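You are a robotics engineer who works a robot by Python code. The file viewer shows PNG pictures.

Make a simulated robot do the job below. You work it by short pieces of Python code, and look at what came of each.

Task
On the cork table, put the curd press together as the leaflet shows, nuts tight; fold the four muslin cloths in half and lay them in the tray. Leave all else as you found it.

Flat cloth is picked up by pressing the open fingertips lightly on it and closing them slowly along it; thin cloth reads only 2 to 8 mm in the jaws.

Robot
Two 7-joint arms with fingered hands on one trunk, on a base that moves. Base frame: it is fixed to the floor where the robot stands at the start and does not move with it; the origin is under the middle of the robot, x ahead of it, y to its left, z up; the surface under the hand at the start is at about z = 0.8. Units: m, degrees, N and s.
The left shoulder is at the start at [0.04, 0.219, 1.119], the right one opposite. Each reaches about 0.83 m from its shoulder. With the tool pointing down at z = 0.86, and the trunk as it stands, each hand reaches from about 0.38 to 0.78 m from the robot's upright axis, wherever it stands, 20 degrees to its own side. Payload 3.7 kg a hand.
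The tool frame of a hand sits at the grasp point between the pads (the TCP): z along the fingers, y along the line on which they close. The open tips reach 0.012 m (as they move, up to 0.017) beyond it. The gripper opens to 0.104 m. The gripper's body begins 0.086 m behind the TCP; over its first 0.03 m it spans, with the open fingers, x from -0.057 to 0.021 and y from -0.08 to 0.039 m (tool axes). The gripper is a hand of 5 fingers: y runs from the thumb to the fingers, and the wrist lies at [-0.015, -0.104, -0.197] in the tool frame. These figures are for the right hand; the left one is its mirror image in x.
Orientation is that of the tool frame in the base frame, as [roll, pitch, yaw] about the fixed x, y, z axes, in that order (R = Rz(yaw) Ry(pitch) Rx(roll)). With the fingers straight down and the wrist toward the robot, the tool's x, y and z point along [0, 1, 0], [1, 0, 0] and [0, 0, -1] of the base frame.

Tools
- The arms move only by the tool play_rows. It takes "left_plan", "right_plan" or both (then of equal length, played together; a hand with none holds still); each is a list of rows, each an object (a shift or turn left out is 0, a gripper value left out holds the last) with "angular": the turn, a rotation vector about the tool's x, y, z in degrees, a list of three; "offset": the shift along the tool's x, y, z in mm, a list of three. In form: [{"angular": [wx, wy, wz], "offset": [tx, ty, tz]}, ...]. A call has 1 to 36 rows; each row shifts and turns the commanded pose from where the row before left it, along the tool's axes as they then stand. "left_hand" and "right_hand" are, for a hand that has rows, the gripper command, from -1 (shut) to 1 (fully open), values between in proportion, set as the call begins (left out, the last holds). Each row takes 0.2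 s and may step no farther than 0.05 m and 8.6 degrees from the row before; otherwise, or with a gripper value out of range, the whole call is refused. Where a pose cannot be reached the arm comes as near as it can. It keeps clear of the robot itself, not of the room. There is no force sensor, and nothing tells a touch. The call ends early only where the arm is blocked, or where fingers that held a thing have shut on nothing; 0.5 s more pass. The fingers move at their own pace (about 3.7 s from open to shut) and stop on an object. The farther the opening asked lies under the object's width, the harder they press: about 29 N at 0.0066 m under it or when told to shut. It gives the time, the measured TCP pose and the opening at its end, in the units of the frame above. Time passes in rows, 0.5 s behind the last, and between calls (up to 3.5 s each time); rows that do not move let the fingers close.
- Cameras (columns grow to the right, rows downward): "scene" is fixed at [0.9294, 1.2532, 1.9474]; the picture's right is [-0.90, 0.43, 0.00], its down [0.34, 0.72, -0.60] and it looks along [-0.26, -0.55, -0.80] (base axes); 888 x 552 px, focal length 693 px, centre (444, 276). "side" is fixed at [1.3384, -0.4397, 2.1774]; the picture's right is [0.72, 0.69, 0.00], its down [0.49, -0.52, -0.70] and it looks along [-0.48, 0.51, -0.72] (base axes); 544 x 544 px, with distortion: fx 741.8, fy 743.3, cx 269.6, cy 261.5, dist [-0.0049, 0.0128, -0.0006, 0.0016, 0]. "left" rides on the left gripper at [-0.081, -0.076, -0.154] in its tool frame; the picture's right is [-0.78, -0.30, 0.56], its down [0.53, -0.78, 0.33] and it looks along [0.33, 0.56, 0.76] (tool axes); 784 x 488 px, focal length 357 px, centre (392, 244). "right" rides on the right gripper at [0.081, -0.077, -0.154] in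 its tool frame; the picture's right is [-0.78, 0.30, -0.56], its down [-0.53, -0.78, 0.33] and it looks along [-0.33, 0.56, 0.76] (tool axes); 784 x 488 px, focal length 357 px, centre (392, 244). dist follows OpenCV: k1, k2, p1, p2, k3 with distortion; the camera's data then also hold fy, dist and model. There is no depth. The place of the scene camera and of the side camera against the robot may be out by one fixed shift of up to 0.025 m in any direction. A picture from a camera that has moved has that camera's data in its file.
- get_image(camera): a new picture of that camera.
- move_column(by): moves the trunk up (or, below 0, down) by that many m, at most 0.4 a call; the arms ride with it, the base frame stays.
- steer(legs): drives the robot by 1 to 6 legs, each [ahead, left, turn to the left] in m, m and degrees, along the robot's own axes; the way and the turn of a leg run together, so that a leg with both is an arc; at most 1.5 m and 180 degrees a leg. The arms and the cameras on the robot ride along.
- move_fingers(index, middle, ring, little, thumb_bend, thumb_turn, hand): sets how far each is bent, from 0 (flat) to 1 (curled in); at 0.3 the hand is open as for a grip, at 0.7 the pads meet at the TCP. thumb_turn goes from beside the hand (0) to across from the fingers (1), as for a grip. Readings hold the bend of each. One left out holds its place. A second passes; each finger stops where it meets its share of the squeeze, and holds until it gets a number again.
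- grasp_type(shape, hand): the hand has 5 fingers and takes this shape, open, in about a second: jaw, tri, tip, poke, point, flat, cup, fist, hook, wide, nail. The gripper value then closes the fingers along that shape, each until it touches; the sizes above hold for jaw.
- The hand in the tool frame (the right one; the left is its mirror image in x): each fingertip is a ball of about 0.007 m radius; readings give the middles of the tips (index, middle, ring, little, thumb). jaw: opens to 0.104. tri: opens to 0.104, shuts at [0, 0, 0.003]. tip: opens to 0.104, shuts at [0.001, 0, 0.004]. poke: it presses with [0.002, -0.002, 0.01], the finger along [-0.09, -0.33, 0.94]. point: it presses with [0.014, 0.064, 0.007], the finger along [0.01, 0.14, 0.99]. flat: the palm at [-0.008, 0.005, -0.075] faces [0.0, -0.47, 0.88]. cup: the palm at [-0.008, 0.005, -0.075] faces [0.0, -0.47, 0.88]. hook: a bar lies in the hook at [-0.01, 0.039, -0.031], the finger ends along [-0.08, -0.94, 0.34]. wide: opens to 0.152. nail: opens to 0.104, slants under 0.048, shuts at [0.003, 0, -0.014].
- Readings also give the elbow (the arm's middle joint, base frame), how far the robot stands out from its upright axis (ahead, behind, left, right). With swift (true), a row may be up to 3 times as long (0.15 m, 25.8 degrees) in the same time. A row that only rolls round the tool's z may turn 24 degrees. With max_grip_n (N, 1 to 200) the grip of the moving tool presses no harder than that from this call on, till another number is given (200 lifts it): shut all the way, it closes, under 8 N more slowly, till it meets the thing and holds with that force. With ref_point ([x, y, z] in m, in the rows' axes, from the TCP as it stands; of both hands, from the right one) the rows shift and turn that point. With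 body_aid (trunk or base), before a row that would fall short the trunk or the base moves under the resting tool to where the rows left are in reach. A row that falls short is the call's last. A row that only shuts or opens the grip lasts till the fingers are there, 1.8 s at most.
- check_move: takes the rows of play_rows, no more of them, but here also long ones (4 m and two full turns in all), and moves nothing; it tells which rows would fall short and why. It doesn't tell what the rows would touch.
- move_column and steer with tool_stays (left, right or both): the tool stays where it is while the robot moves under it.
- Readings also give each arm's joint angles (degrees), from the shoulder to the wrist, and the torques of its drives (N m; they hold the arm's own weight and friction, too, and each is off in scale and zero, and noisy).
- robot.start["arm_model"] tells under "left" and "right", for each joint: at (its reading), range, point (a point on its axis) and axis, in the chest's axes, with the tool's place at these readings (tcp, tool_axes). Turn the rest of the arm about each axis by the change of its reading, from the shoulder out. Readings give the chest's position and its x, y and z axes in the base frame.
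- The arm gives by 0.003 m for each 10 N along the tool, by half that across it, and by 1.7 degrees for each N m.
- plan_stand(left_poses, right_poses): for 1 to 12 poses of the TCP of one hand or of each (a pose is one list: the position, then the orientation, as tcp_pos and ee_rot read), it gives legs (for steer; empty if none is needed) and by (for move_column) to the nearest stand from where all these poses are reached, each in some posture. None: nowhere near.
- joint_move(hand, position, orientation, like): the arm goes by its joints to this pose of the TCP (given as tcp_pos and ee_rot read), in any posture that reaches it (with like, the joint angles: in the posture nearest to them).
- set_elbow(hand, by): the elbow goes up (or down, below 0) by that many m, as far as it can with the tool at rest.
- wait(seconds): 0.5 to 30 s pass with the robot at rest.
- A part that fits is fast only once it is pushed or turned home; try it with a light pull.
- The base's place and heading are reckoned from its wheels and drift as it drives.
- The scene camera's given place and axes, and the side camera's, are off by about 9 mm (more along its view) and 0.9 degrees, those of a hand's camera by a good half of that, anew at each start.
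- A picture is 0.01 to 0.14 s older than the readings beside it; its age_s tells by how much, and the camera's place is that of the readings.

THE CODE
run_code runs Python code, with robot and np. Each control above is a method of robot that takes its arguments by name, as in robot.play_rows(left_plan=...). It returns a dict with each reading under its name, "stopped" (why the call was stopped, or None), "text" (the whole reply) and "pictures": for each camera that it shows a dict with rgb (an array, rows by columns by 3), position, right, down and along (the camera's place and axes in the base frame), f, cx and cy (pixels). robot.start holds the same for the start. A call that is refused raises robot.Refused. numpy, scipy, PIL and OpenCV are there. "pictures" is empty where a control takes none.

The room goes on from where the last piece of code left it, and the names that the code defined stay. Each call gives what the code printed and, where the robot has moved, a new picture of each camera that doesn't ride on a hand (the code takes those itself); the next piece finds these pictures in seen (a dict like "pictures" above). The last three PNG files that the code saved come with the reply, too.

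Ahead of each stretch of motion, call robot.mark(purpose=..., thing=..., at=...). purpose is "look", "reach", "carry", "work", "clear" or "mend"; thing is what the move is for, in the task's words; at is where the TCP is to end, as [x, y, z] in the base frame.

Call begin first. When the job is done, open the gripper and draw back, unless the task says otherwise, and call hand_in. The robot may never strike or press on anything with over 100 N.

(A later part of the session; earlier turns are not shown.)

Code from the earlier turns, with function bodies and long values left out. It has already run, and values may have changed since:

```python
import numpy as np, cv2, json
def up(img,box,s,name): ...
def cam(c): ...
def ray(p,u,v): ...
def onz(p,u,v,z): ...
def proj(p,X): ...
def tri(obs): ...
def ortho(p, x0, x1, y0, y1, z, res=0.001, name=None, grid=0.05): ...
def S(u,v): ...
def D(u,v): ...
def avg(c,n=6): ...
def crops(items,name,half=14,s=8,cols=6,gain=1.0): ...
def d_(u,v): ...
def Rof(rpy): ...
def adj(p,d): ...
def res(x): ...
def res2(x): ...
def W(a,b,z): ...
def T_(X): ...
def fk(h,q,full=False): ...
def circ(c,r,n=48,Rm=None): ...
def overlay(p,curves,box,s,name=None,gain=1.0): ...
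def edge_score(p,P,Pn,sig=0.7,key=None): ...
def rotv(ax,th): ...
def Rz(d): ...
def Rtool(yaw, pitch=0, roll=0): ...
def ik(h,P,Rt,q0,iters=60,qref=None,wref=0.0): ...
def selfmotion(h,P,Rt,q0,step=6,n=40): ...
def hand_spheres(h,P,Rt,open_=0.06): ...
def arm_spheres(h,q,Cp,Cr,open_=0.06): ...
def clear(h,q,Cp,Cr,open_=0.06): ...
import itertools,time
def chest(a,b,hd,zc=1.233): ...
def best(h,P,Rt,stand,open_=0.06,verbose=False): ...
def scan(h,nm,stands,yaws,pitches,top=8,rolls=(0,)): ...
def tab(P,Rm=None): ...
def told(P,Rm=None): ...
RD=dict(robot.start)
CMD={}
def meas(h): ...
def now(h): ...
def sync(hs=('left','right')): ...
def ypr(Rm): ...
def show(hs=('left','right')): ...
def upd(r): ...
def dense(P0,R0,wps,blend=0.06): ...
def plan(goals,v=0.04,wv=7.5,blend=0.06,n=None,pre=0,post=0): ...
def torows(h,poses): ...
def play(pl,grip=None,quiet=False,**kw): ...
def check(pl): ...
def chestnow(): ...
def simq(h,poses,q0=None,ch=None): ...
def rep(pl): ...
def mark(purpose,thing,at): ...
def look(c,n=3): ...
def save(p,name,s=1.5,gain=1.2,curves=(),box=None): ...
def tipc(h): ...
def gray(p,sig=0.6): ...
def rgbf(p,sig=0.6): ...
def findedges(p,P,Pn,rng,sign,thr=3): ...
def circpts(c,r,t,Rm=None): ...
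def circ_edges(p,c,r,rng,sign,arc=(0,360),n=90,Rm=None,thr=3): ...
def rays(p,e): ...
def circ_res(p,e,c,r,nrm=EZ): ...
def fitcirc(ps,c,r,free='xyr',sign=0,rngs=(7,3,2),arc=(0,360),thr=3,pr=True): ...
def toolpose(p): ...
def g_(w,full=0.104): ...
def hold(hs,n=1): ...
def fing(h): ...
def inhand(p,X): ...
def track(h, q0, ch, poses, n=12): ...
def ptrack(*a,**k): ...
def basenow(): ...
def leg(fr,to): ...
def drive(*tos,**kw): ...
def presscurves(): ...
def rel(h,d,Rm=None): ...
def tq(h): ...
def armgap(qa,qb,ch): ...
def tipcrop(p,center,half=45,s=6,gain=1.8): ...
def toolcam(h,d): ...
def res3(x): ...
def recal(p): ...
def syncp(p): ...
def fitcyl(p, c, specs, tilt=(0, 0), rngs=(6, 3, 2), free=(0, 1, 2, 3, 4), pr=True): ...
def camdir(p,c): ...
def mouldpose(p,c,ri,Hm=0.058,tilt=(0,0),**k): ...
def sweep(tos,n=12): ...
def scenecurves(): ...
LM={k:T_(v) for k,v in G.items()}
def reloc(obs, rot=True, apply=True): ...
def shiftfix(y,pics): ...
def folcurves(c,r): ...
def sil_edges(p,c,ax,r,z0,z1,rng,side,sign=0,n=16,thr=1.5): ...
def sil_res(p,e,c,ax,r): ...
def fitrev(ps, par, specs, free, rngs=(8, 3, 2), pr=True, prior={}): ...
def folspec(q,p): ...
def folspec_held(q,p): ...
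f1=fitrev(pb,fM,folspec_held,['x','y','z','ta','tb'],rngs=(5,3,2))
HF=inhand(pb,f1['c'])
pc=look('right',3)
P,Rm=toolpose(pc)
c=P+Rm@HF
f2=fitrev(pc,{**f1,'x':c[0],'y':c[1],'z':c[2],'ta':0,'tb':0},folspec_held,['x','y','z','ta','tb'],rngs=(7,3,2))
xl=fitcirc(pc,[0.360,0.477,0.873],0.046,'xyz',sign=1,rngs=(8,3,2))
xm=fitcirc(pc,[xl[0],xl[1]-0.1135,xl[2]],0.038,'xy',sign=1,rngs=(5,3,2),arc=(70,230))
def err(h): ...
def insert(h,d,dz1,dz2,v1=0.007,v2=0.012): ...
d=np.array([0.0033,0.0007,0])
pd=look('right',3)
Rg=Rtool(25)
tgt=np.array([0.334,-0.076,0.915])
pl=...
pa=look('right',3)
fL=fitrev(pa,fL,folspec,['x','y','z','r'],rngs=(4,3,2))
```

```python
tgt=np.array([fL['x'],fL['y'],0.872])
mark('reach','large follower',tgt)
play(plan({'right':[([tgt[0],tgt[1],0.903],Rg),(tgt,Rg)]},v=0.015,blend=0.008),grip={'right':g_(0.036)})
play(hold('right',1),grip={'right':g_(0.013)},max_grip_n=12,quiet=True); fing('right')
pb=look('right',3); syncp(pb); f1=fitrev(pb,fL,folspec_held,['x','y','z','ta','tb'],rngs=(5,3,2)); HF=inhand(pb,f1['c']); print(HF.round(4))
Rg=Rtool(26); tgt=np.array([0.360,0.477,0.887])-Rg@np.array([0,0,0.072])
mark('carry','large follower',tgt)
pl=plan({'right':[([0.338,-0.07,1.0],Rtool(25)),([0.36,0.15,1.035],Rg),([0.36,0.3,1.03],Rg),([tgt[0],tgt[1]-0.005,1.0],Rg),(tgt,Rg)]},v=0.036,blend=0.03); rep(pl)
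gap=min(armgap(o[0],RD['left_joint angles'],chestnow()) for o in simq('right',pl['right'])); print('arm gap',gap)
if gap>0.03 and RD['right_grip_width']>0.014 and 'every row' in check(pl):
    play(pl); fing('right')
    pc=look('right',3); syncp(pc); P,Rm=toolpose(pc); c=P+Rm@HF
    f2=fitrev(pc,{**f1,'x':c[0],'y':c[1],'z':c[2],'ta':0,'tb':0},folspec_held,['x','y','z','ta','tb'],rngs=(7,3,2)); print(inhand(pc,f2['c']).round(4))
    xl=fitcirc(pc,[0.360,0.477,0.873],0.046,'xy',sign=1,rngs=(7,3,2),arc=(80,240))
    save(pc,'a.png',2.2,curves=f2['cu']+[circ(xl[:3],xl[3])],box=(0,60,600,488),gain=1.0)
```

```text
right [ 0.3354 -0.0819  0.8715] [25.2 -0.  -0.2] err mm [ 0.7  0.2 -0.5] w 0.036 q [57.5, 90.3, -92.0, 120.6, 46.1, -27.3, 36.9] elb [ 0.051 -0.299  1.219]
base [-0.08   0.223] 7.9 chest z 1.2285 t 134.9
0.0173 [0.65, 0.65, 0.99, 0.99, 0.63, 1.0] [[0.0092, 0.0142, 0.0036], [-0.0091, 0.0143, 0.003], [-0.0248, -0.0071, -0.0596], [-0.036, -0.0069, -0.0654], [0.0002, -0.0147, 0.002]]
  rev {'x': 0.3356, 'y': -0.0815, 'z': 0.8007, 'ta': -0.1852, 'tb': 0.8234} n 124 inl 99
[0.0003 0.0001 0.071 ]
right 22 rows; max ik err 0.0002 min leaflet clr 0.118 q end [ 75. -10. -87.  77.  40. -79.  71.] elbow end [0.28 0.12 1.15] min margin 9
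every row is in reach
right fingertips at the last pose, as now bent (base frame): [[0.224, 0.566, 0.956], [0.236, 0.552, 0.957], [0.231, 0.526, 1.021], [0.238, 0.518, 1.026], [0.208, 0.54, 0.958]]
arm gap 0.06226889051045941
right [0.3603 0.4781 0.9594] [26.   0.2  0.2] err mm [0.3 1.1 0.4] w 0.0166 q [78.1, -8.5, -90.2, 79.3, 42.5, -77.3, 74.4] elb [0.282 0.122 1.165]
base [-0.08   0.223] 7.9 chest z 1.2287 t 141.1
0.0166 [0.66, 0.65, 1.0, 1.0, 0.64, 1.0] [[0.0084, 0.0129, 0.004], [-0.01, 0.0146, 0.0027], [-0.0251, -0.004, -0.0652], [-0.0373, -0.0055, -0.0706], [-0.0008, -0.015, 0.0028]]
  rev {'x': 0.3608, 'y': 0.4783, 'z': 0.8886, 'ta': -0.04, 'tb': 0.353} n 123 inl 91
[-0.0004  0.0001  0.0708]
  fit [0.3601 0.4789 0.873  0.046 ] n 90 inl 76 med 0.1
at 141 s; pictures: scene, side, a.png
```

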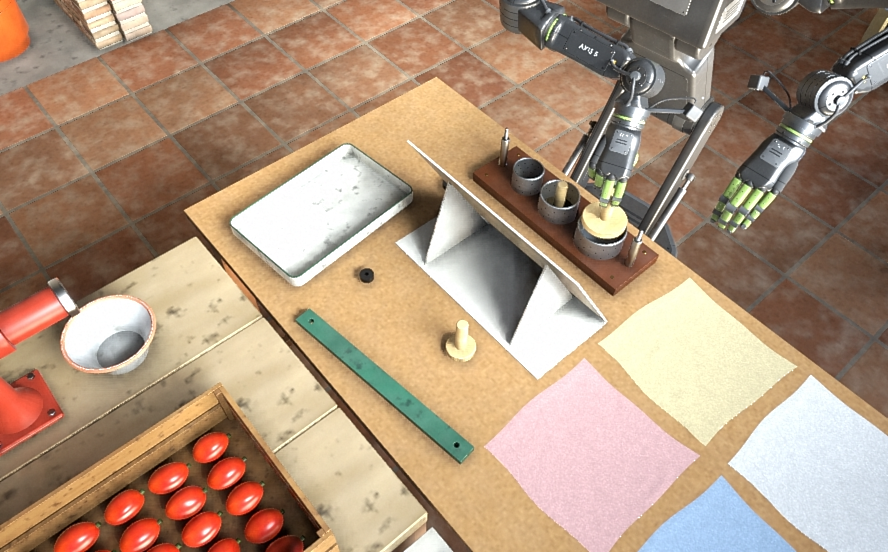

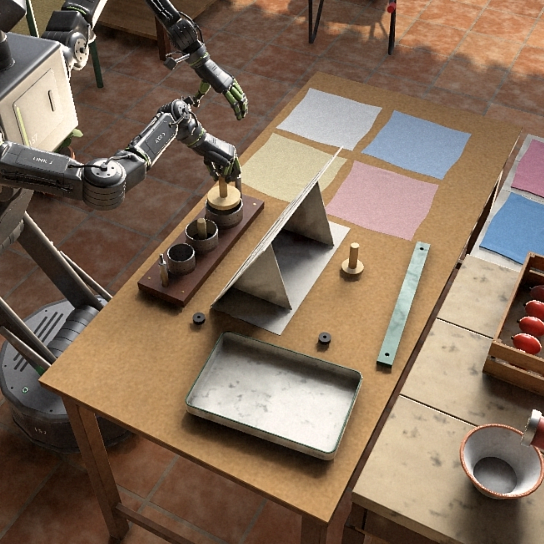

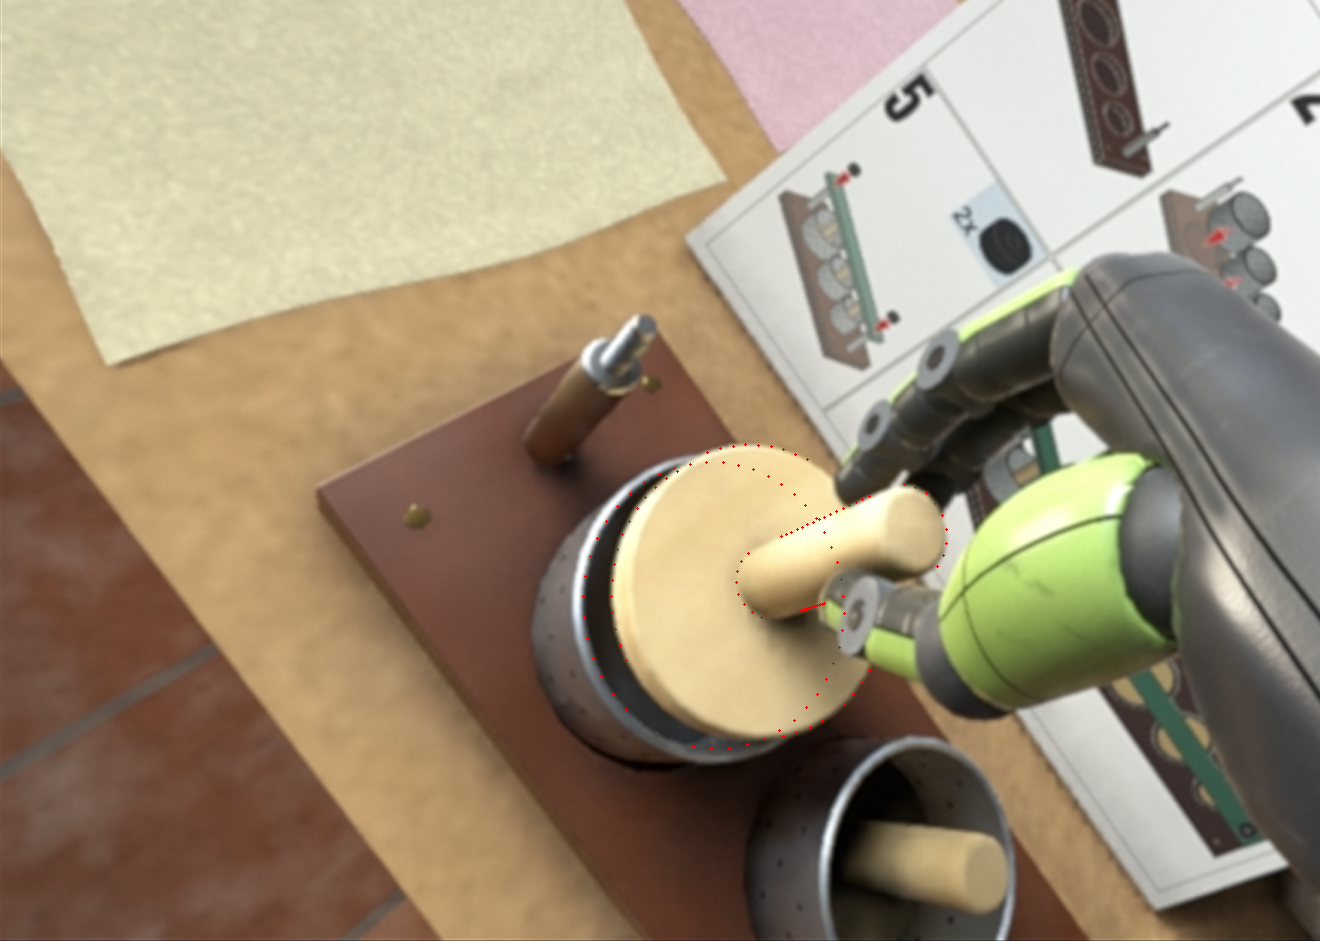

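```python
d=np.array([-0.0007,0.0006,0]); mark('carry','large follower',rel('right',d+[0,0,-0.0745])[0])
insert('right',d,0.023,0.0745,v1=0.009)
pd=look('right',3); save(pd,'a.png',2.0,box=(100,60,600,488),gain=1.2)
q_park=[76.3,103.1,-65.8,83.7,125.2,-84.9,-63.9]
res_=[]
for stand in itertools.product([0.13,0.15],[0.25,0.32,0.4],[60,70,80]):
    ch=chest(*stand,1.228)
    for yw in(100,115,130,145):
        Rh=Rtool(yw)
        o=track('right',q_park,ch,[([0.76,0.40,1.13],Rh),([0.741,0.481,1.0],Rh),([0.741,0.481,0.872],Rh)],n=6)
        res_.append((min(o[1][4],o[2][4]),max(x_[1] for x_ in o),min(x_[2] for x_ in o),stand,yw,o[2][0].round(0).tolist(),o[2][5].tolist()))
res_=[r_ for r_ in res_ if r_[1]<0.002]; res_.sort(key=lambda r_:-r_[0]-0.001*min(r_[2],15))
for r_ in res_[:14]: print(r_)
```

```text
entered [ 0.1 -0.8  0.1] [ 0.8 -0.7  0.7 -0.6  0.  -0.2  0.1]
right [0.3602 0.4775 0.8875] [26.1  0.2  0.3] err mm [ 0.5 -1.3  2.6] w 0.0162 q [68.8, -9.0, -92.4, 74.4, 33.9, -72.1, 74.0] elb [0.267 0.122 1.116]
base [-0.08   0.223] 7.9 chest z 1.2278 t 144.8
[-2.1 -0.6 -1.8  0.2  0.4 -0.1  0. ]
0.0162 [0.66, 0.65, 1.0, 1.0, 0.64, 1.0] [[0.0092, 0.0125, 0.0024], [-0.0079, 0.0147, 0.0036], [-0.0251, -0.004, -0.0652], [-0.0373, -0.0055, -0.0706], [-0.0002, -0.0146, 0.0034]]
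(np.float64(0.042), np.float64(0.0), 28, (0.13, 0.25, 70), 115, [56.0, 81.0, -80.0, 75.0, 130.0, -48.0, -74.0], [0.66, 0.16, 1.19])
(np.float64(0.042), np.float64(0.0), 20, (0.13, 0.25, 80), 115, [71.0, 95.0, -105.0, 80.0, 144.0, -42.0, -83.0], [0.67, 0.18, 1.23])
(np.float64(0.042), np.float64(0.0), 24, (0.13, 0.32, 60), 115, [54.0, 75.0, -74.0, 76.0, 124.0, -53.0, -74.0], [0.64, 0.17, 1.17])
(np.float64(0.042), np.float64(0.0), 25, (0.13, 0.32, 70), 115, [64.0, 91.0, -95.0, 82.0, 139.0, -45.0, -83.0], [0.65, 0.19, 1.22])
(np.float64(0.042), np.float64(0.0), 24, (0.13, 0.32, 80), 115, [86.0, 106.0, -118.0, 85.0, 139.0, -46.0, -87.0], [0.65, 0.19, 1.22])
(np.float64(0.042), np.float64(0.0), 22, (0.13, 0.4, 60), 115, [59.0, 86.0, -88.0, 81.0, 136.0, -50.0, -86.0], [0.63, 0.2, 1.21])
(np.float64(0.042), np.float64(0.0), 22, (0.13, 0.4, 70), 115, [78.0, 101.0, -112.0, 85.0, 142.0, -48.0, -92.0], [0.63, 0.21, 1.23])
(np.float64(0.042), np.float64(0.0), 16, (0.13, 0.4, 80), 115, [98.0, 120.0, -122.0, 87.0, 129.0, -56.0, -89.0], [0.61, 0.21, 1.2])
(np.float64(0.042), np.float64(0.0), 28, (0.15, 0.25, 60), 115, [55.0, 65.0, -69.0, 73.0, 114.0, -54.0, -64.0], [0.67, 0.14, 1.15])
(np.float64(0.042), np.float64(0.0), 30, (0.15, 0.25, 70), 115, [57.0, 82.0, -82.0, 81.0, 128.0, -44.0, -70.0], [0.68, 0.15, 1.2])
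(np.float64(0.042), np.float64(0.0), 24, (0.15, 0.25, 80), 115, [73.0, 97.0, -106.0, 86.0, 140.0, -39.0, -79.0], [0.68, 0.17, 1.23])
(np.float64(0.042), np.float64(0.0), 27, (0.15, 0.32, 60), 115, [55.0, 77.0, -77.0, 81.0, 123.0, -49.0, -71.0], [0.66, 0.16, 1.18])
(np.float64(0.042), np.float64(0.0), 27, (0.15, 0.32, 70), 115, [65.0, 92.0, -97.0, 87.0, 137.0, -42.0, -80.0], [0.67, 0.18, 1.22])
(np.float64(0.042), np.float64(0.0), 22, (0.15, 0.32, 80), 115, [87.0, 108.0, -118.0, 90.0, 135.0, -44.0, -83.0], [0.66, 0.18, 1.22])
at 145 s; pictures: scene, side, a.png
```

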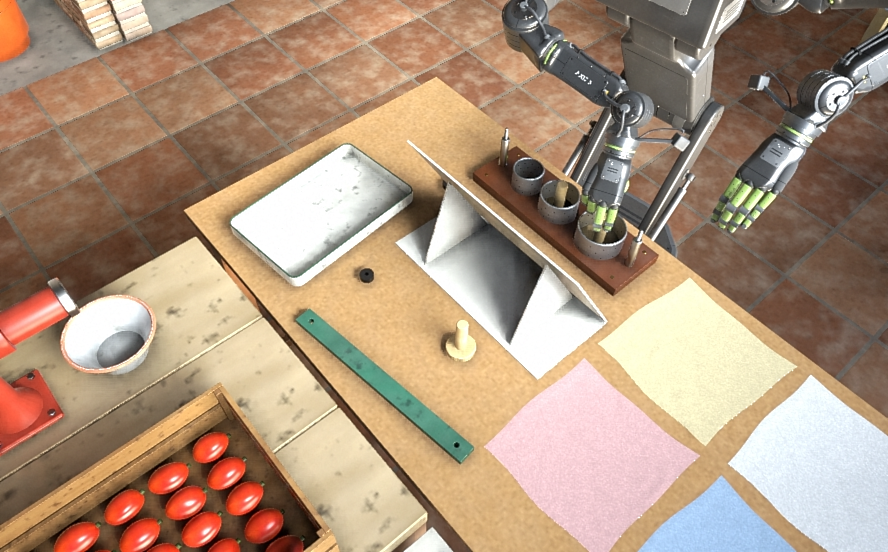

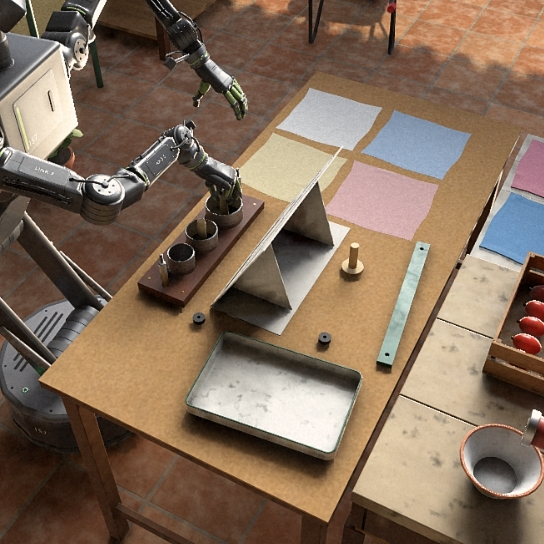

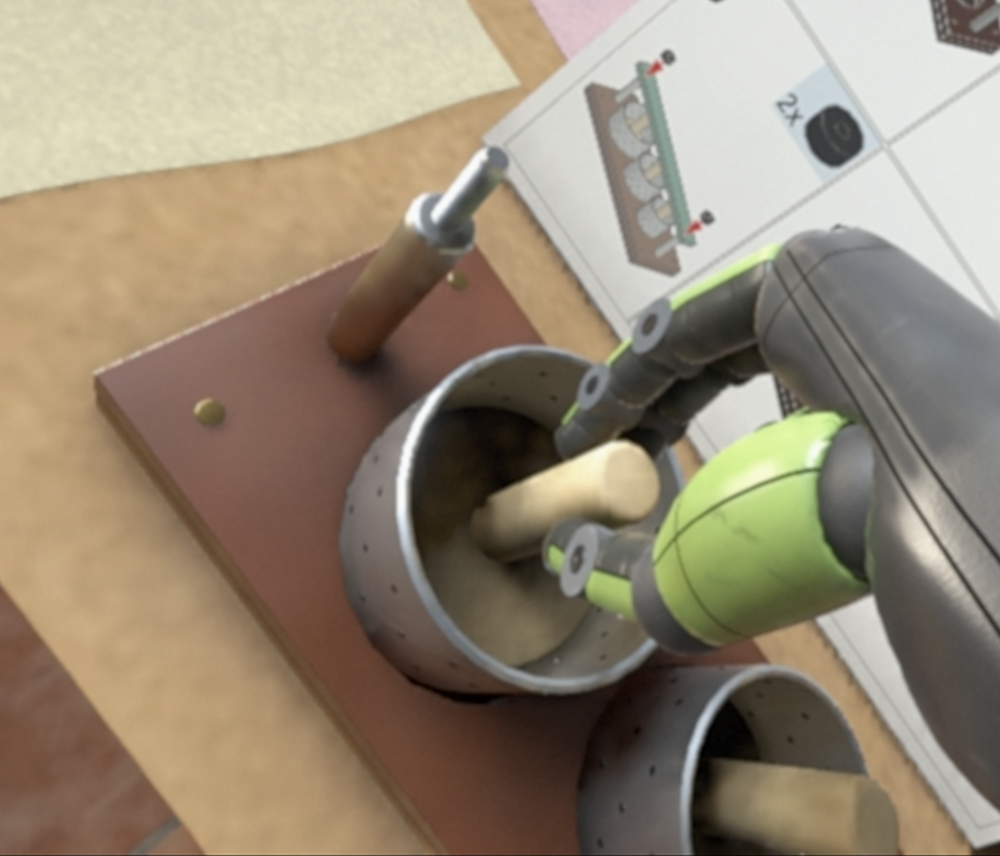

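```python
def parkfor(stand,Ph,Rh):
    chB=chest(*stand,RD['chest position'][2]); b=basenow(); chA=chest(*b,RD['chest position'][2])
    return chA[0]+chA[1]@chB[1].T@(np.array(Ph)-chB[0]),chA[1]@chB[1].T@Rh
mark('clear','large follower',[0.36,0.477,0.96])
play(plan({'right':[rel('right',[0,0,0.0025])]},n=1,post=2),grip={'right':g_(0.045)},quiet=True); fing('right')
STC=(0.13,0.25,70); Rg=Rtool(115); Pp,Rp=parkfor(STC,[0.77,0.44,1.11],Rg); print(Pp,ypr(Rp))
mark('reach','small follower',[0.77,0.44,1.11])
pl=plan({'right':[([0.362,0.47,0.97],Rtool(26)),([0.40,0.12,1.06],Rtool(38)),(Pp,Rp)]},v=0.045,blend=0.03); rep(pl)
play(pl); o=sweep([STC])
if o[:,2].min()>0.025 and o[:,3].min()>0.02:
    drive(STC)
    pr=look('right',3); save(pr,'a.png',1.6,curves=scenecurves()[1:])
```

```text
0.0432 [0.53, 0.52, 0.98, 0.99, 0.55, 1.0] [[0.0099, 0.0298, 0.0042], [-0.0084, 0.0304, 0.0047], [-0.0251, -0.0069, -0.059], [-0.037, -0.0081, -0.0666], [-0.0009, -0.0301, 0.0031]]
[ 0.38767808 -0.25384649  1.11      ] [52.940824 -0.        0.      ]
right 21 rows; max ik err 0.0 min leaflet clr 0.089 q end [ 81.  90. -66.  76. 117. -84. -56.] elbow end [ 0.06 -0.3   1.23] min margin 14
every row is in reach
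right fingertips at the last pose, as now bent (base frame): [[0.439, -0.119, 1.107], [0.455, -0.125, 1.107], [0.457, -0.165, 1.17], [0.468, -0.171, 1.177], [0.426, -0.178, 1.109]]
right [ 0.3857 -0.2548  1.1116] [52.5 -0.3  0.2] err mm [-1.9 -0.9  1.6] w 0.0454 q [76.8, 89.9, -61.0, 76.8, 117.0, -84.8, -55.2] elb [ 0.055 -0.299  1.234]
base [-0.08   0.223] 7.9 chest z 1.2285 t 151.1
sweep: leaflet clr 0.083 leg clr 0.119 max a 0.13
legs [[0.1897, -0.1163, 62.06]]
left [-0.1105  0.7432  1.0189] [65.7  0.2  0. ] err mm [0. 0. 0.] w 0.1235 q [9.1, 113.8, -27.9, 126.9, 72.9, -29.8, 41.4] elb [-0.342  0.458  1.35 ]
right [0.7685 0.4427 1.1114] [ 1.151e+02 -2.000e-01  1.000e-01] err mm [0. 0. 0.] w 0.0454 q [76.7, 89.9, -61.0, 76.6, 117.1, -84.8, -55.6] elb [0.654 0.129 1.234]
base [0.13  0.253] 70.4 chest z 1.2285 t 154.4
at 154 s; pictures: scene, side, a.png
```

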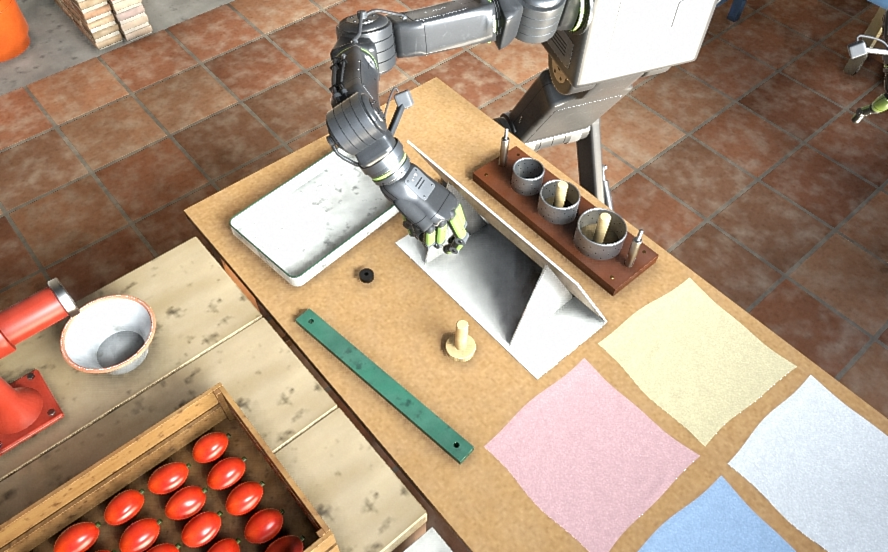

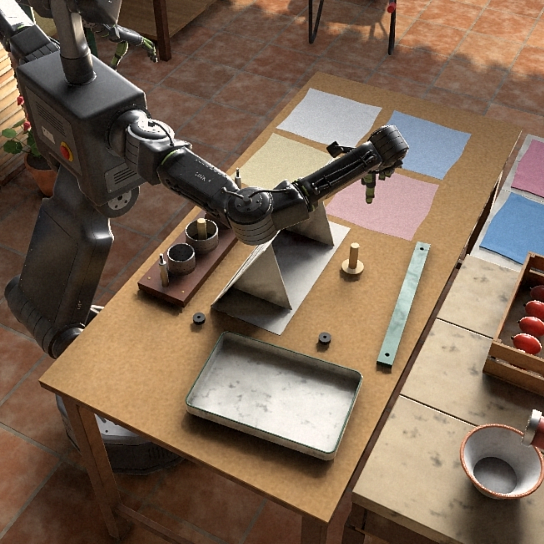

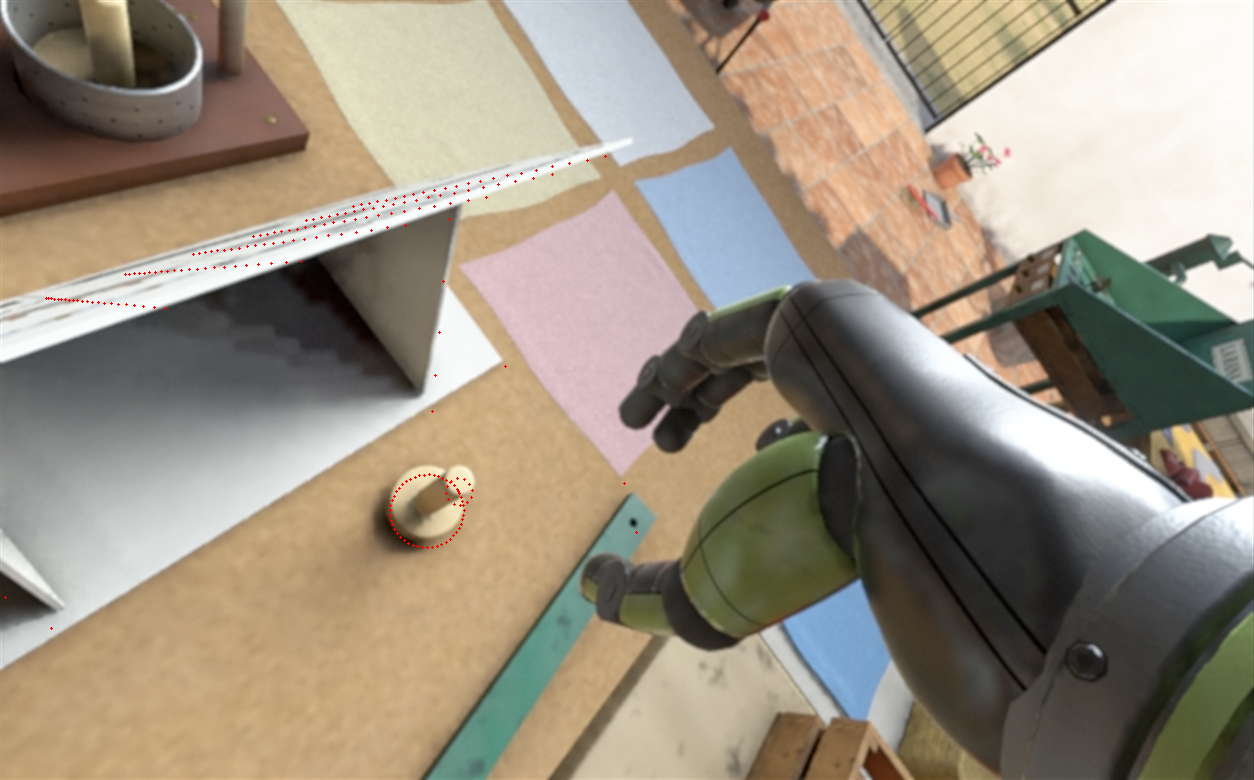

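```python
reloc([(pr,LM[k],np.array(uv)/1.6) for k,uv in {'folS':(461,481),'st2':(501,360),'bh2':(633,522),'pink':(622,475)}.items()],rot=False)
fS=fitrev(pr,dict(x=0.741,y=0.481,z=0.80,r=0.0275,t=0.013,H=0.0843,rs=0.0108),folspec,['x','y'],rngs=(6,3,2))
tgt=np.array([fS['x'],fS['y'],0.915]); mark('reach','small follower',tgt)
pl=plan({'right':[([tgt[0]+0.015,tgt[1]-0.012,1.0],Rg),([tgt[0]+0.003,tgt[1]-0.002,0.95],Rg),(tgt,Rg)]},v=0.03,blend=0.02); rep(pl)
play(pl)
pa=look('right',3); syncp(pa); print('clr',clear('right',RD['right_joint angles'],*chestnow(),0.03))
fS=fitrev(pa,fS,folspec,['x','y'],rngs=(10,5,3))
fS=fitrev(pa,fS,folspec,['x','y','z','r'],rngs=(4,3,2))
save(pa,'a.png',3.5,curves=fS['cu'],box=(200,230,480,460),gain=0.8)
```

```text
reloc [ 6.46 -3.75 -0.  ] res px [-2.5 -0.6  1.9 -1.   0.8  1.3  0.1  0.5]
  rev {'x': 0.7416, 'y': 0.4829} n 141 inl 64
right 9 rows; max ik err 0.0002 min leaflet clr 0.043 q end [ 59.  84. -77.  80. 126. -51. -67.] elbow end [0.67 0.15 1.21] min margin 32
every row is in reach
right fingertips at the last pose, as now bent (base frame): [[0.553, 0.674, 0.911], [0.566, 0.685, 0.911], [0.602, 0.669, 0.97], [0.611, 0.675, 0.977], [0.6, 0.635, 0.912]]
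right [0.7419 0.4834 0.9147] [115.3  -0.3   0. ] err mm [ 0.3  0.5 -0.3] w 0.0454 q [56.3, 84.4, -74.5, 79.9, 125.6, -51.8, -67.3] elb [0.667 0.151 1.206]
base [0.136 0.249] 70.4 chest z 1.2284 t 156.6
clr 0.045349460358383005
  rev {'x': 0.7405, 'y': 0.4823} n 140 inl 72
  rev {'x': 0.7402, 'y': 0.4816, 'z': 0.8012, 'r': 0.0275} n 140 inl 68
at 157 s; pictures: scene, side, a.png
```

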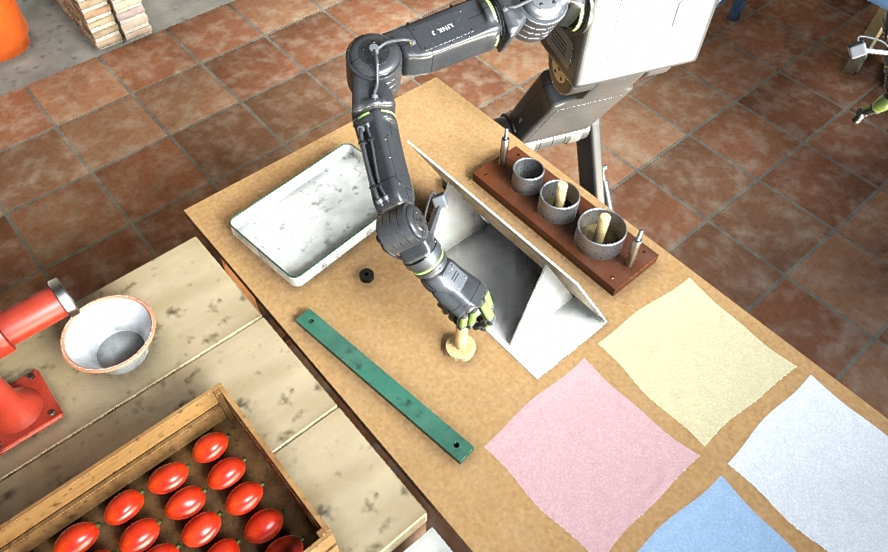

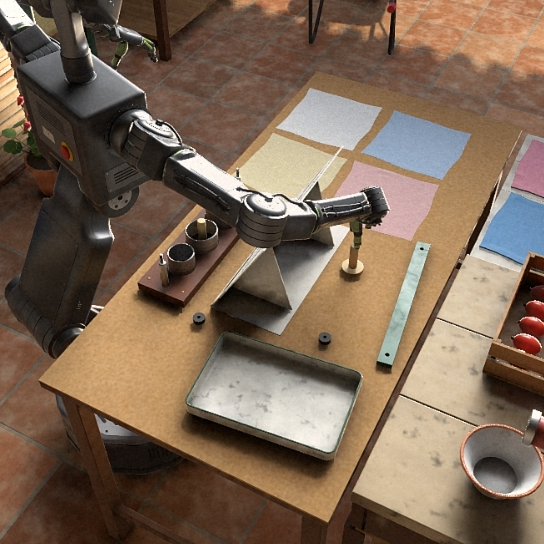

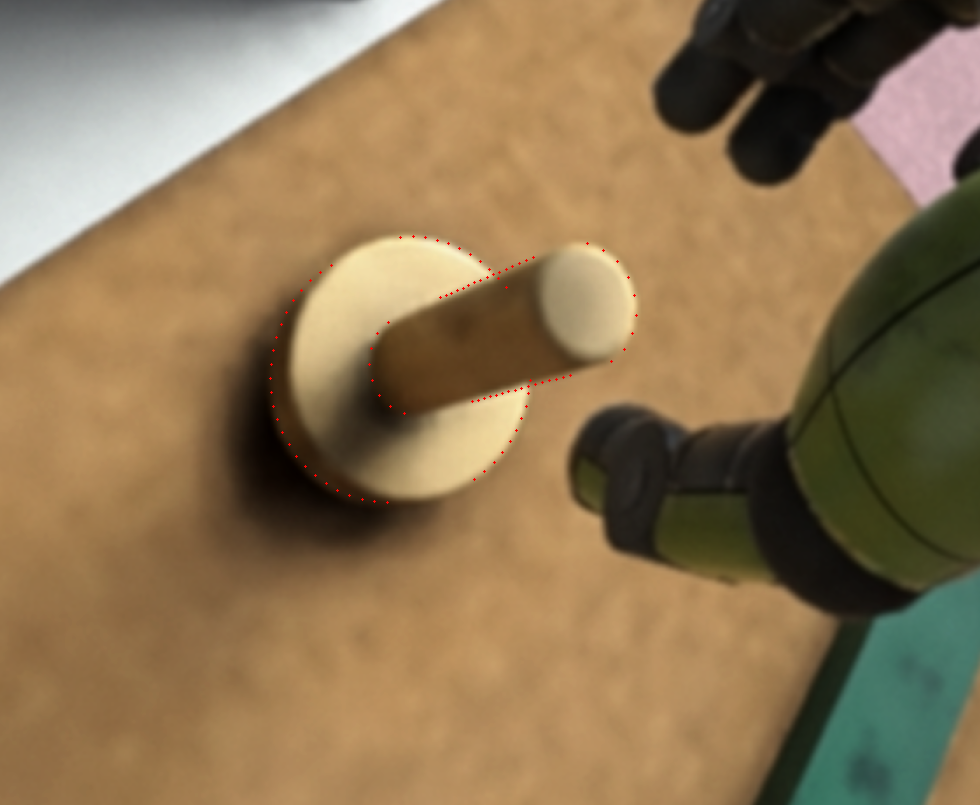

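```python
tgt=np.array([0.7404,0.482,0.872]); mark('reach','small follower',tgt)
play(plan({'right':[([tgt[0],tgt[1],0.903],Rg),(tgt,Rg)]},v=0.015,blend=0.008),grip={'right':g_(0.036)})
play(hold('right',1),grip={'right':g_(0.013)},max_grip_n=12,quiet=True); fing('right')
pb=look('right',3); syncp(pb); f1=fitrev(pb,fS,folspec_held,['x','y','z','ta','tb'],rngs=(5,3,2)); HF=inhand(pb,f1['c']); print(HF.round(4))
if RD['right_grip_width']>0.014:
    mark('carry','small follower',[0.36,0.268,0.96])
    pl=plan({'right':[([0.752,0.475,0.97],Rg),([0.755,0.47,1.08],Rtool(110)),([0.68,0.48,1.175],Rtool(95))]},v=0.034,blend=0.03); rep(pl)
    print(np.array([tab(p_[0]) for p_ in pl['right']]).round(3))
    qe=simq('right',pl['right'])[-1][0]
    for stand in[(-0.02,0.2,30),(-0.04,0.2,20),(0.0,0.15,35)]:
        print(stand); ptrack('right',qe,chest(*stand,1.228),[([0.40,0.15,1.06],Rtool(28)),([0.36,0.268,1.02],Rtool(22)),([0.36,0.268,0.887],Rtool(22))])
```

```text
right [0.7407 0.4806 0.8718] [1.149e+02 1.000e-01 3.000e-01] err mm [ 0.3 -1.4 -0.2] w 0.036 q [51.2, 81.8, -75.7, 76.5, 130.2, -47.1, -73.3] elb [0.667 0.16  1.192]
base [0.136 0.249] 70.4 chest z 1.2284 t 158.6
0.0173 [0.66, 0.65, 0.98, 0.99, 0.63, 1.0] [[0.0088, 0.0137, 0.0034], [-0.0088, 0.0137, 0.003], [-0.0249, -0.0073, -0.0603], [-0.0361, -0.0075, -0.0654], [0.0001, -0.0159, 0.0018]]
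  rev {'x': 0.7426, 'y': 0.4811, 'z': 0.7997, 'ta': -0.8202, 'tb': -1.4472} n 123 inl 71
[-0.0018 -0.0009  0.072 ]
right 12 rows; max ik err 0.0 min leaflet clr 0.045 q end [ 79.  91. -51. 104. 103. -80.  -9.] elbow end [0.66 0.12 1.24] min margin 35
every row is in reach
right fingertips at the last pose, as now bent (base frame): [[0.506, 0.647, 1.171], [0.523, 0.654, 1.172], [0.545, 0.64, 1.235], [0.556, 0.643, 1.241], [0.525, 0.623, 1.173]]
[[0.742 0.48  0.882]
 [0.745 0.479 0.905]
 [0.748 0.477 0.937]
 [0.751 0.475 0.97 ]
 [0.753 0.474 1.002]
 [0.754 0.472 1.035]
 [0.753 0.471 1.067]
 [0.741 0.472 1.097]
 [0.721 0.475 1.123]
 [0.701 0.477 1.149]
 [0.687 0.479 1.167]
 [0.68  0.48  1.175]]
(-0.02, 0.2, 30)
    q [ 70.  79. -60. 144.  62. -86.  70.] err 0.041 margin 0 j 4 clr 0.121 elb [ 0.34 -0.2   1.21]
    q [  70.   41.  -73.  142.   45. -111.   94.] err 0.041 margin 0 j 4 clr 0.115 elb [ 0.43 -0.02  1.15]
    q [ 55.  43. -89. 134.  20. -96.  96.] err 0.0 margin 2 j 4 clr 0.083 elb [ 0.4  -0.05  1.09]
(-0.04, 0.2, 20)
    q [ 72.  62. -63. 138.  60. -87.  63.] err 0.0 margin 6 j 4 clr 0.14 elb [ 0.31 -0.2   1.19]
    q [  72.   33.  -74.  131.   44. -104.   84.] err 0.0 margin 6 j 4 clr 0.138 elb [ 0.37 -0.05  1.15]
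    q [ 58.  34. -88. 124.  23. -89.  86.] err 0.0 margin 12 j 6 clr 0.083 elb [ 0.35 -0.07  1.09]
(0.0, 0.15, 35)
    q [ 72.  71. -61. 144.  60. -98.  82.] err 0.063 margin 0 j 4 clr 0.108 elb [ 0.42 -0.18  1.2 ]
    q [  74.   34.  -78.  139.   47. -115.  104.] err 0.059 margin 0 j 4 clr 0.107 elb [0.47 0.01 1.16]
    q [  61.   36.  -95.  131.   23. -101.  106.] err 0.0 margin 1 j 6 clr 0.083 elb [ 0.45 -0.02  1.1 ]
at 160 s; pictures: scene, side
```

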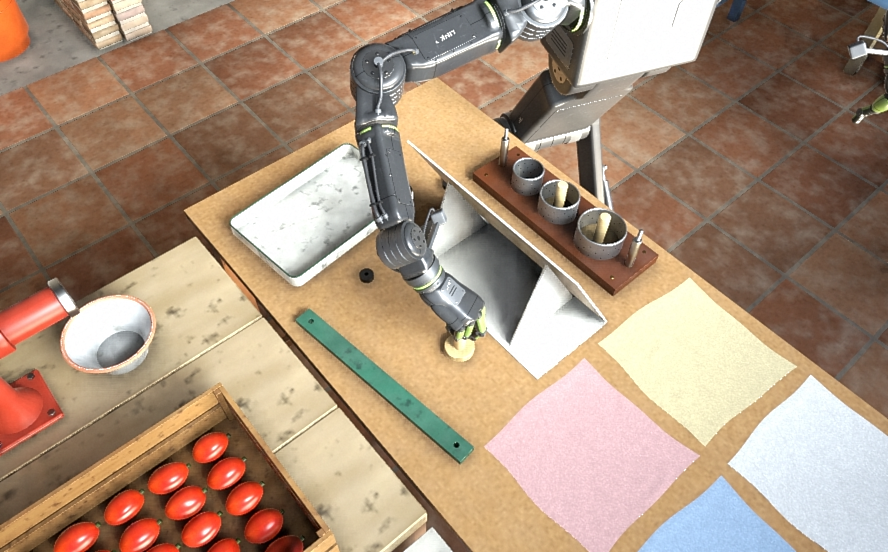

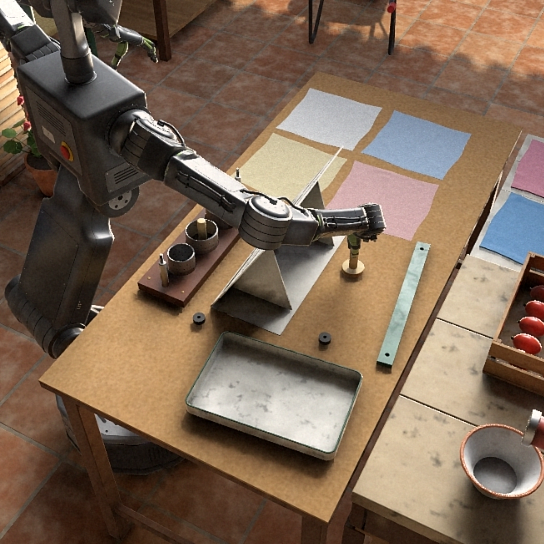

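```python
play(pl); fing('right')
STP2=(-0.08,0.2,20); o=sweep([STP2]); drive(STP2)
Rg=Rtool(22); tgt=np.array([0.358,0.270,0.975])
pl=plan({'right':[([0.40,0.13,1.07],Rtool(28)),([0.36,0.262,1.025],Rg),(tgt,Rg)]},v=0.036,blend=0.03); rep(pl)
print(np.array([tab(p_[0]) for p_ in pl['right']]).round(3)[-8:])
if 'every row' in check(pl):
    play(pl); fing('right')
    pc=look('right',3); syncp(pc); P,Rm=toolpose(pc); c=P+Rm@np.array([0,0,0.071])
    save(pc,'a.png',1.6,curves=presscurves()+[circ([0.36,0.363,0.873],0.038)])
```

```text
right [0.6802 0.4794 1.1743] [94.5  0.2 -0.1] err mm [ 0.2 -0.6 -0.7] w 0.0158 q [73.2, 91.6, -46.1, 103.6, 103.5, -79.4, -9.2] elb [0.658 0.116 1.241]
base [0.136 0.249] 70.4 chest z 1.2284 t 163.5
0.0158 [0.65, 0.65, 1.0, 1.0, 0.63, 1.0] [[0.0088, 0.0137, 0.0034], [-0.0093, 0.014, 0.0039], [-0.0256, -0.0048, -0.0648], [-0.0371, -0.0055, -0.071], [0.0005, -0.0164, 0.0036]]
sweep: leaflet clr 0.1 leg clr 0.115 max a 0.136
legs [[-0.1935, 0.1228, -50.44]]
left [0.1578 0.6942 1.0188] [14.7  0.1  0. ] err mm [0. 0. 0.] w 0.1235 q [9.1, 113.8, -27.9, 126.9, 72.9, -29.8, 41.4] elb [-0.21   0.695  1.35 ]
right [ 0.4483 -0.0787  1.1739] [43.5  0.2 -0. ] err mm [0. 0. 0.] w 0.0169 q [73.2, 91.5, -46.0, 103.7, 103.4, -79.4, -9.1] elb [ 0.152 -0.29   1.241]
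base [-0.078  0.195] 19.5 chest z 1.2283 t 166.4
right 14 rows; max ik err 0.0 min leaflet clr 0.128 q end [ 64.  34. -74. 125.  36. -96.  77.] elbow end [ 0.33 -0.06  1.11] min margin 12
every row is in reach
right fingertips at the last pose, as now bent (base frame): [[0.269, 0.366, 0.973], [0.28, 0.353, 0.972], [0.276, 0.329, 1.041], [0.282, 0.319, 1.047], [0.252, 0.341, 0.974]]
[[0.405 0.109 1.081]
 [0.397 0.14  1.067]
 [0.387 0.173 1.055]
 [0.377 0.205 1.044]
 [0.368 0.237 1.033]
 [0.36  0.262 1.01 ]
 [0.358 0.268 0.987]
 [0.358 0.27  0.975]]
right [0.3578 0.2697 0.9763] [22.2  0.1  0.1] err mm [-0.2 -0.3  1.3] w 0.0173 q [64.0, 34.8, -73.6, 125.8, 35.9, -96.1, 77.0] elb [ 0.324 -0.067  1.115]
base [-0.078  0.195] 19.5 chest z 1.2281 t 170.2
0.0173 [0.66, 0.65, 1.0, 1.0, 0.62, 1.0] [[0.0079, 0.0129, 0.0031], [-0.0093, 0.014, 0.0039], [-0.0248, -0.0037, -0.0654], [-0.0371, -0.0055, -0.071], [-0.0005, -0.0163, 0.0025]]
at 170 s; pictures: scene, side, a.png
```

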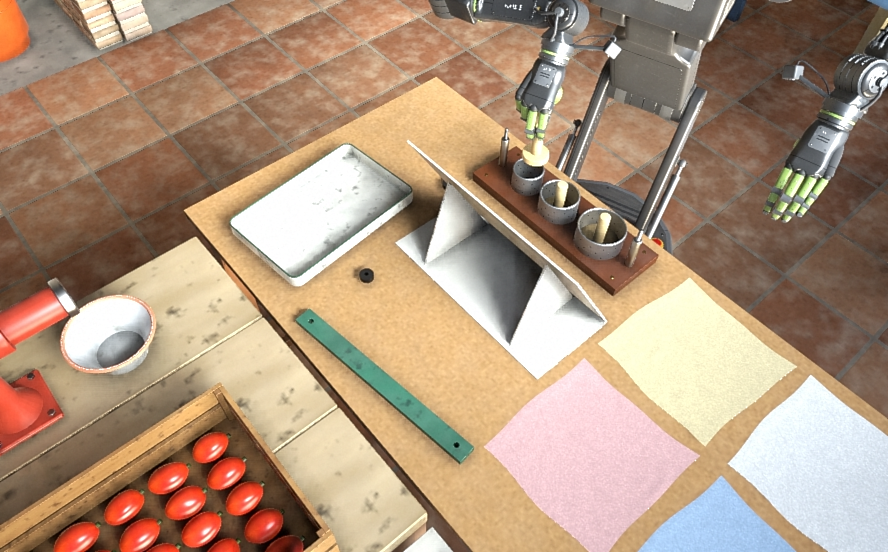

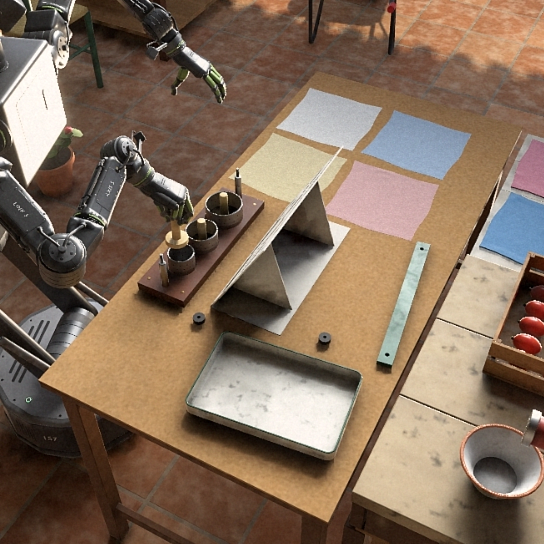

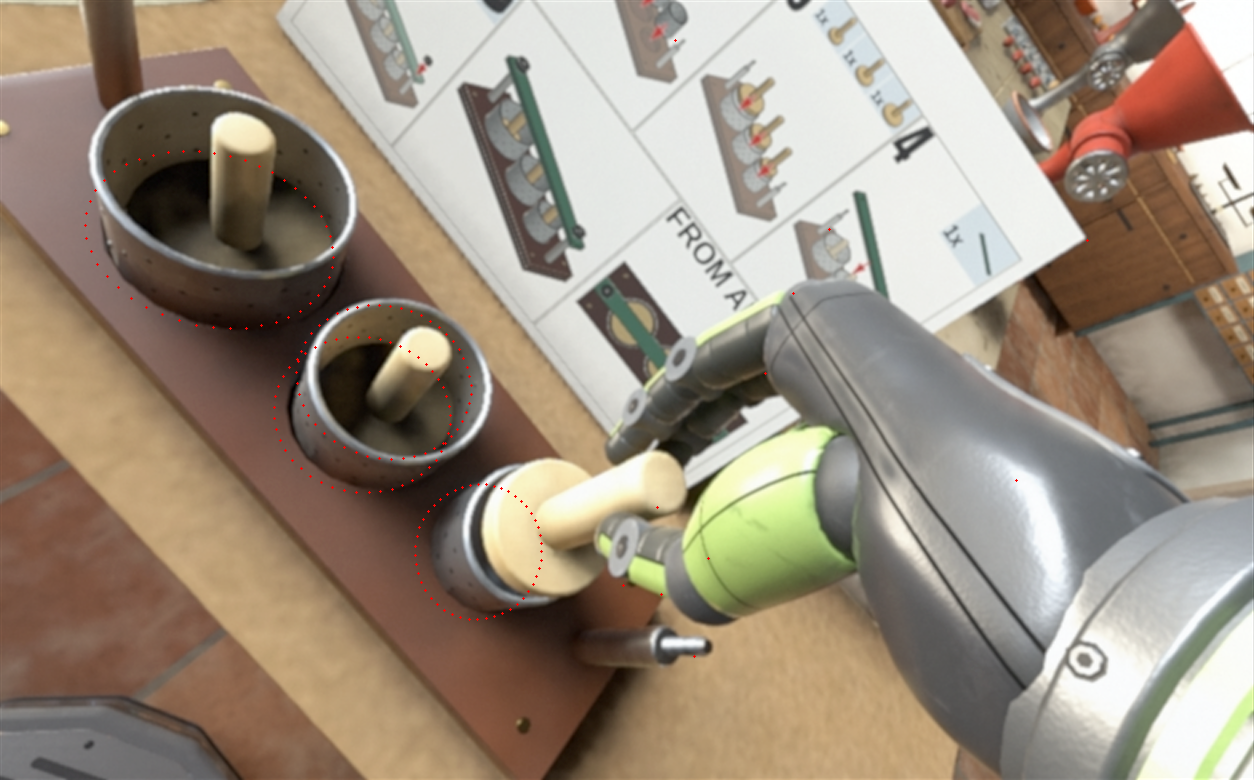

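```python
xm=fitcirc(pc,onz(pc,397/1.6,380/1.6,0.873),0.038,'xyz',sign=1,rngs=(6,3,2))
xl=fitcirc(pc,onz(pc,224/1.6,178/1.6,0.873),0.046,'xyz',sign=1,rngs=(8,3,2))
xs=fitcirc(pc,[xm[0],xm[1]-0.095,(xm[2]+xl[2])/2],0.0302,'xy',sign=1,rngs=(5,3,2),arc=(70,220))
f2=fitrev(pc,{**f1,'x':c[0],'y':c[1],'z':c[2],'ta':0,'tb':0},folspec_held,['x','y','z','ta','tb'],rngs=(7,3,2),prior={'z':(c[2],0.001)}); print(inhand(pc,f2['c']).round(4))
save(pc,'a.png',4,curves=f2['cu']+[circ(xs[:3],xs[3]),circ(xm[:3],xm[3])],box=(170,170,470,420),gain=1.0)
```

```text
fit [0.3661 0.3599 0.8741 0.038 ] n 90 inl 77 med 0.21
  fit [0.3633 0.4742 0.8746 0.046 ] n 89 inl 68 med 0.28
  fit [0.3654 0.266  0.8744 0.0302] n 90 inl 86 med 0.1
  rev {'x': 0.3555, 'y': 0.2689, 'z': 0.9074, 'ta': -1.1761, 'tb': 0.382} n 123 inl 88
[-0.0001 -0.0026  0.0689]
at 170 s; pictures: a.png
```

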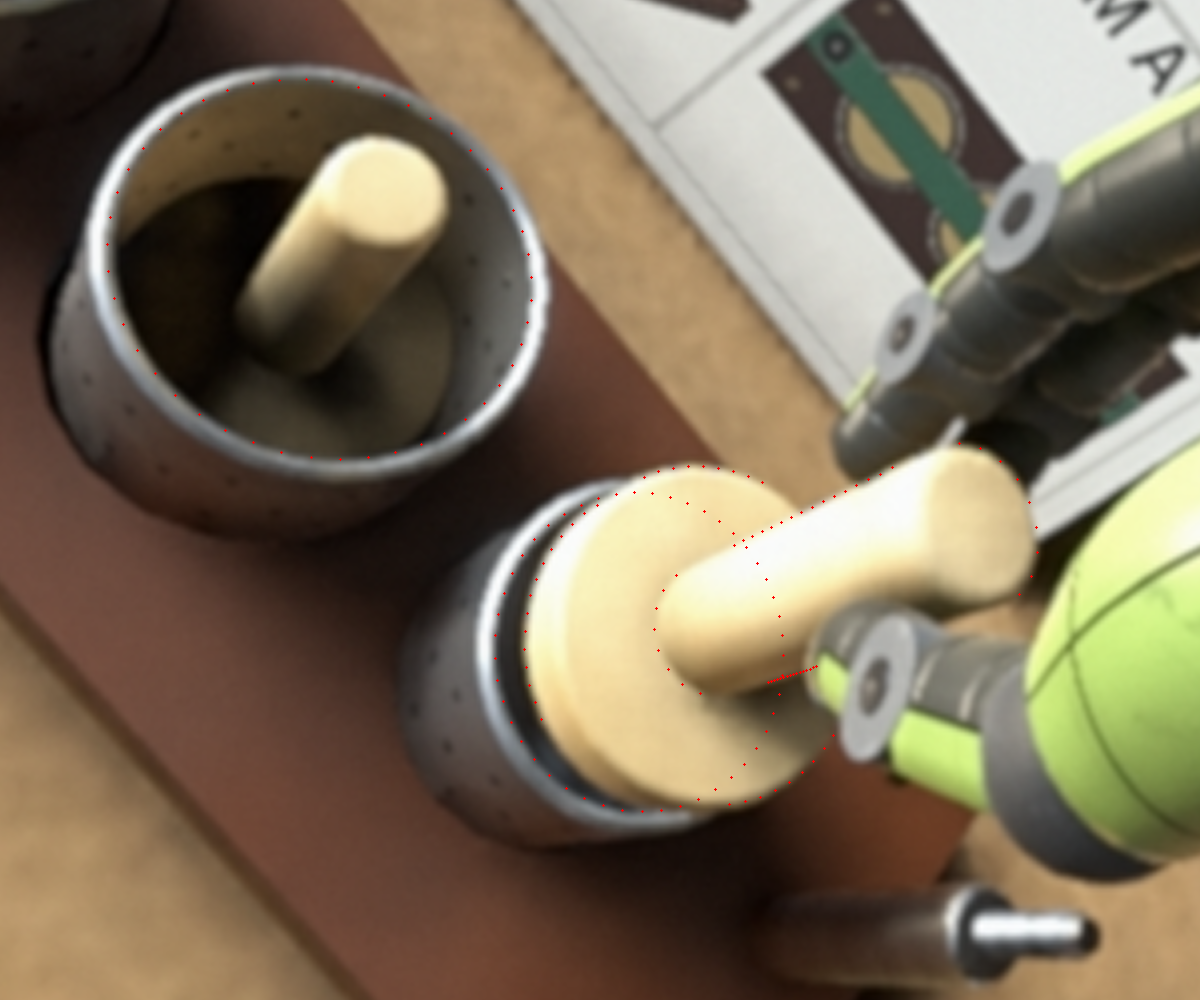

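```python
d=np.array([0.0094,-0.0027,0]); mark('carry','small follower',rel('right',d+[0,0,-0.0905])[0])
t0=tq('right')
play(plan({'right':[rel('right',d+[0,0,-0.016]),rel('right',d+[0,0,-0.040])]},v=0.009,blend=0.006),quiet=True); e=err('right'); print('entered',e.round(1),(tq('right')-t0).round(1))
if e[2]<1.5:
    play(plan({'right':[rel('right',[0,0,-0.0505])]},v=0.012)); print((tq('right')-t0).round(1)); fing('right')
pd=look('right',3); save(pd,'a.png',2.0,box=(0,0,660,488),gain=1.2)
```

```text
entered [ 0.4  0.5 -0.3] [ 0.3 -0.6 -0.9  0.3 -0.2  0.   0.1]
right [0.367  0.2672 0.8877] [21.8  0.1  0. ] err mm [-0.1  0.1  1.9] w 0.0166 q [55.3, 35.9, -80.1, 118.5, 24.0, -84.7, 77.8] elb [ 0.303 -0.079  1.079]
base [-0.078  0.195] 19.5 chest z 1.2287 t 173.8
[-1.9 -0.5 -1.1  0.1  0.4 -0.1  0. ]
0.0166 [0.67, 0.65, 1.0, 1.0, 0.63, 1.0] [[0.0088, 0.0117, 0.0034], [-0.0097, 0.0133, 0.0041], [-0.0248, -0.0037, -0.0654], [-0.0371, -0.0055, -0.071], [0.0005, -0.0172, 0.0033]]
at 174 s; pictures: scene, side, a.png
```

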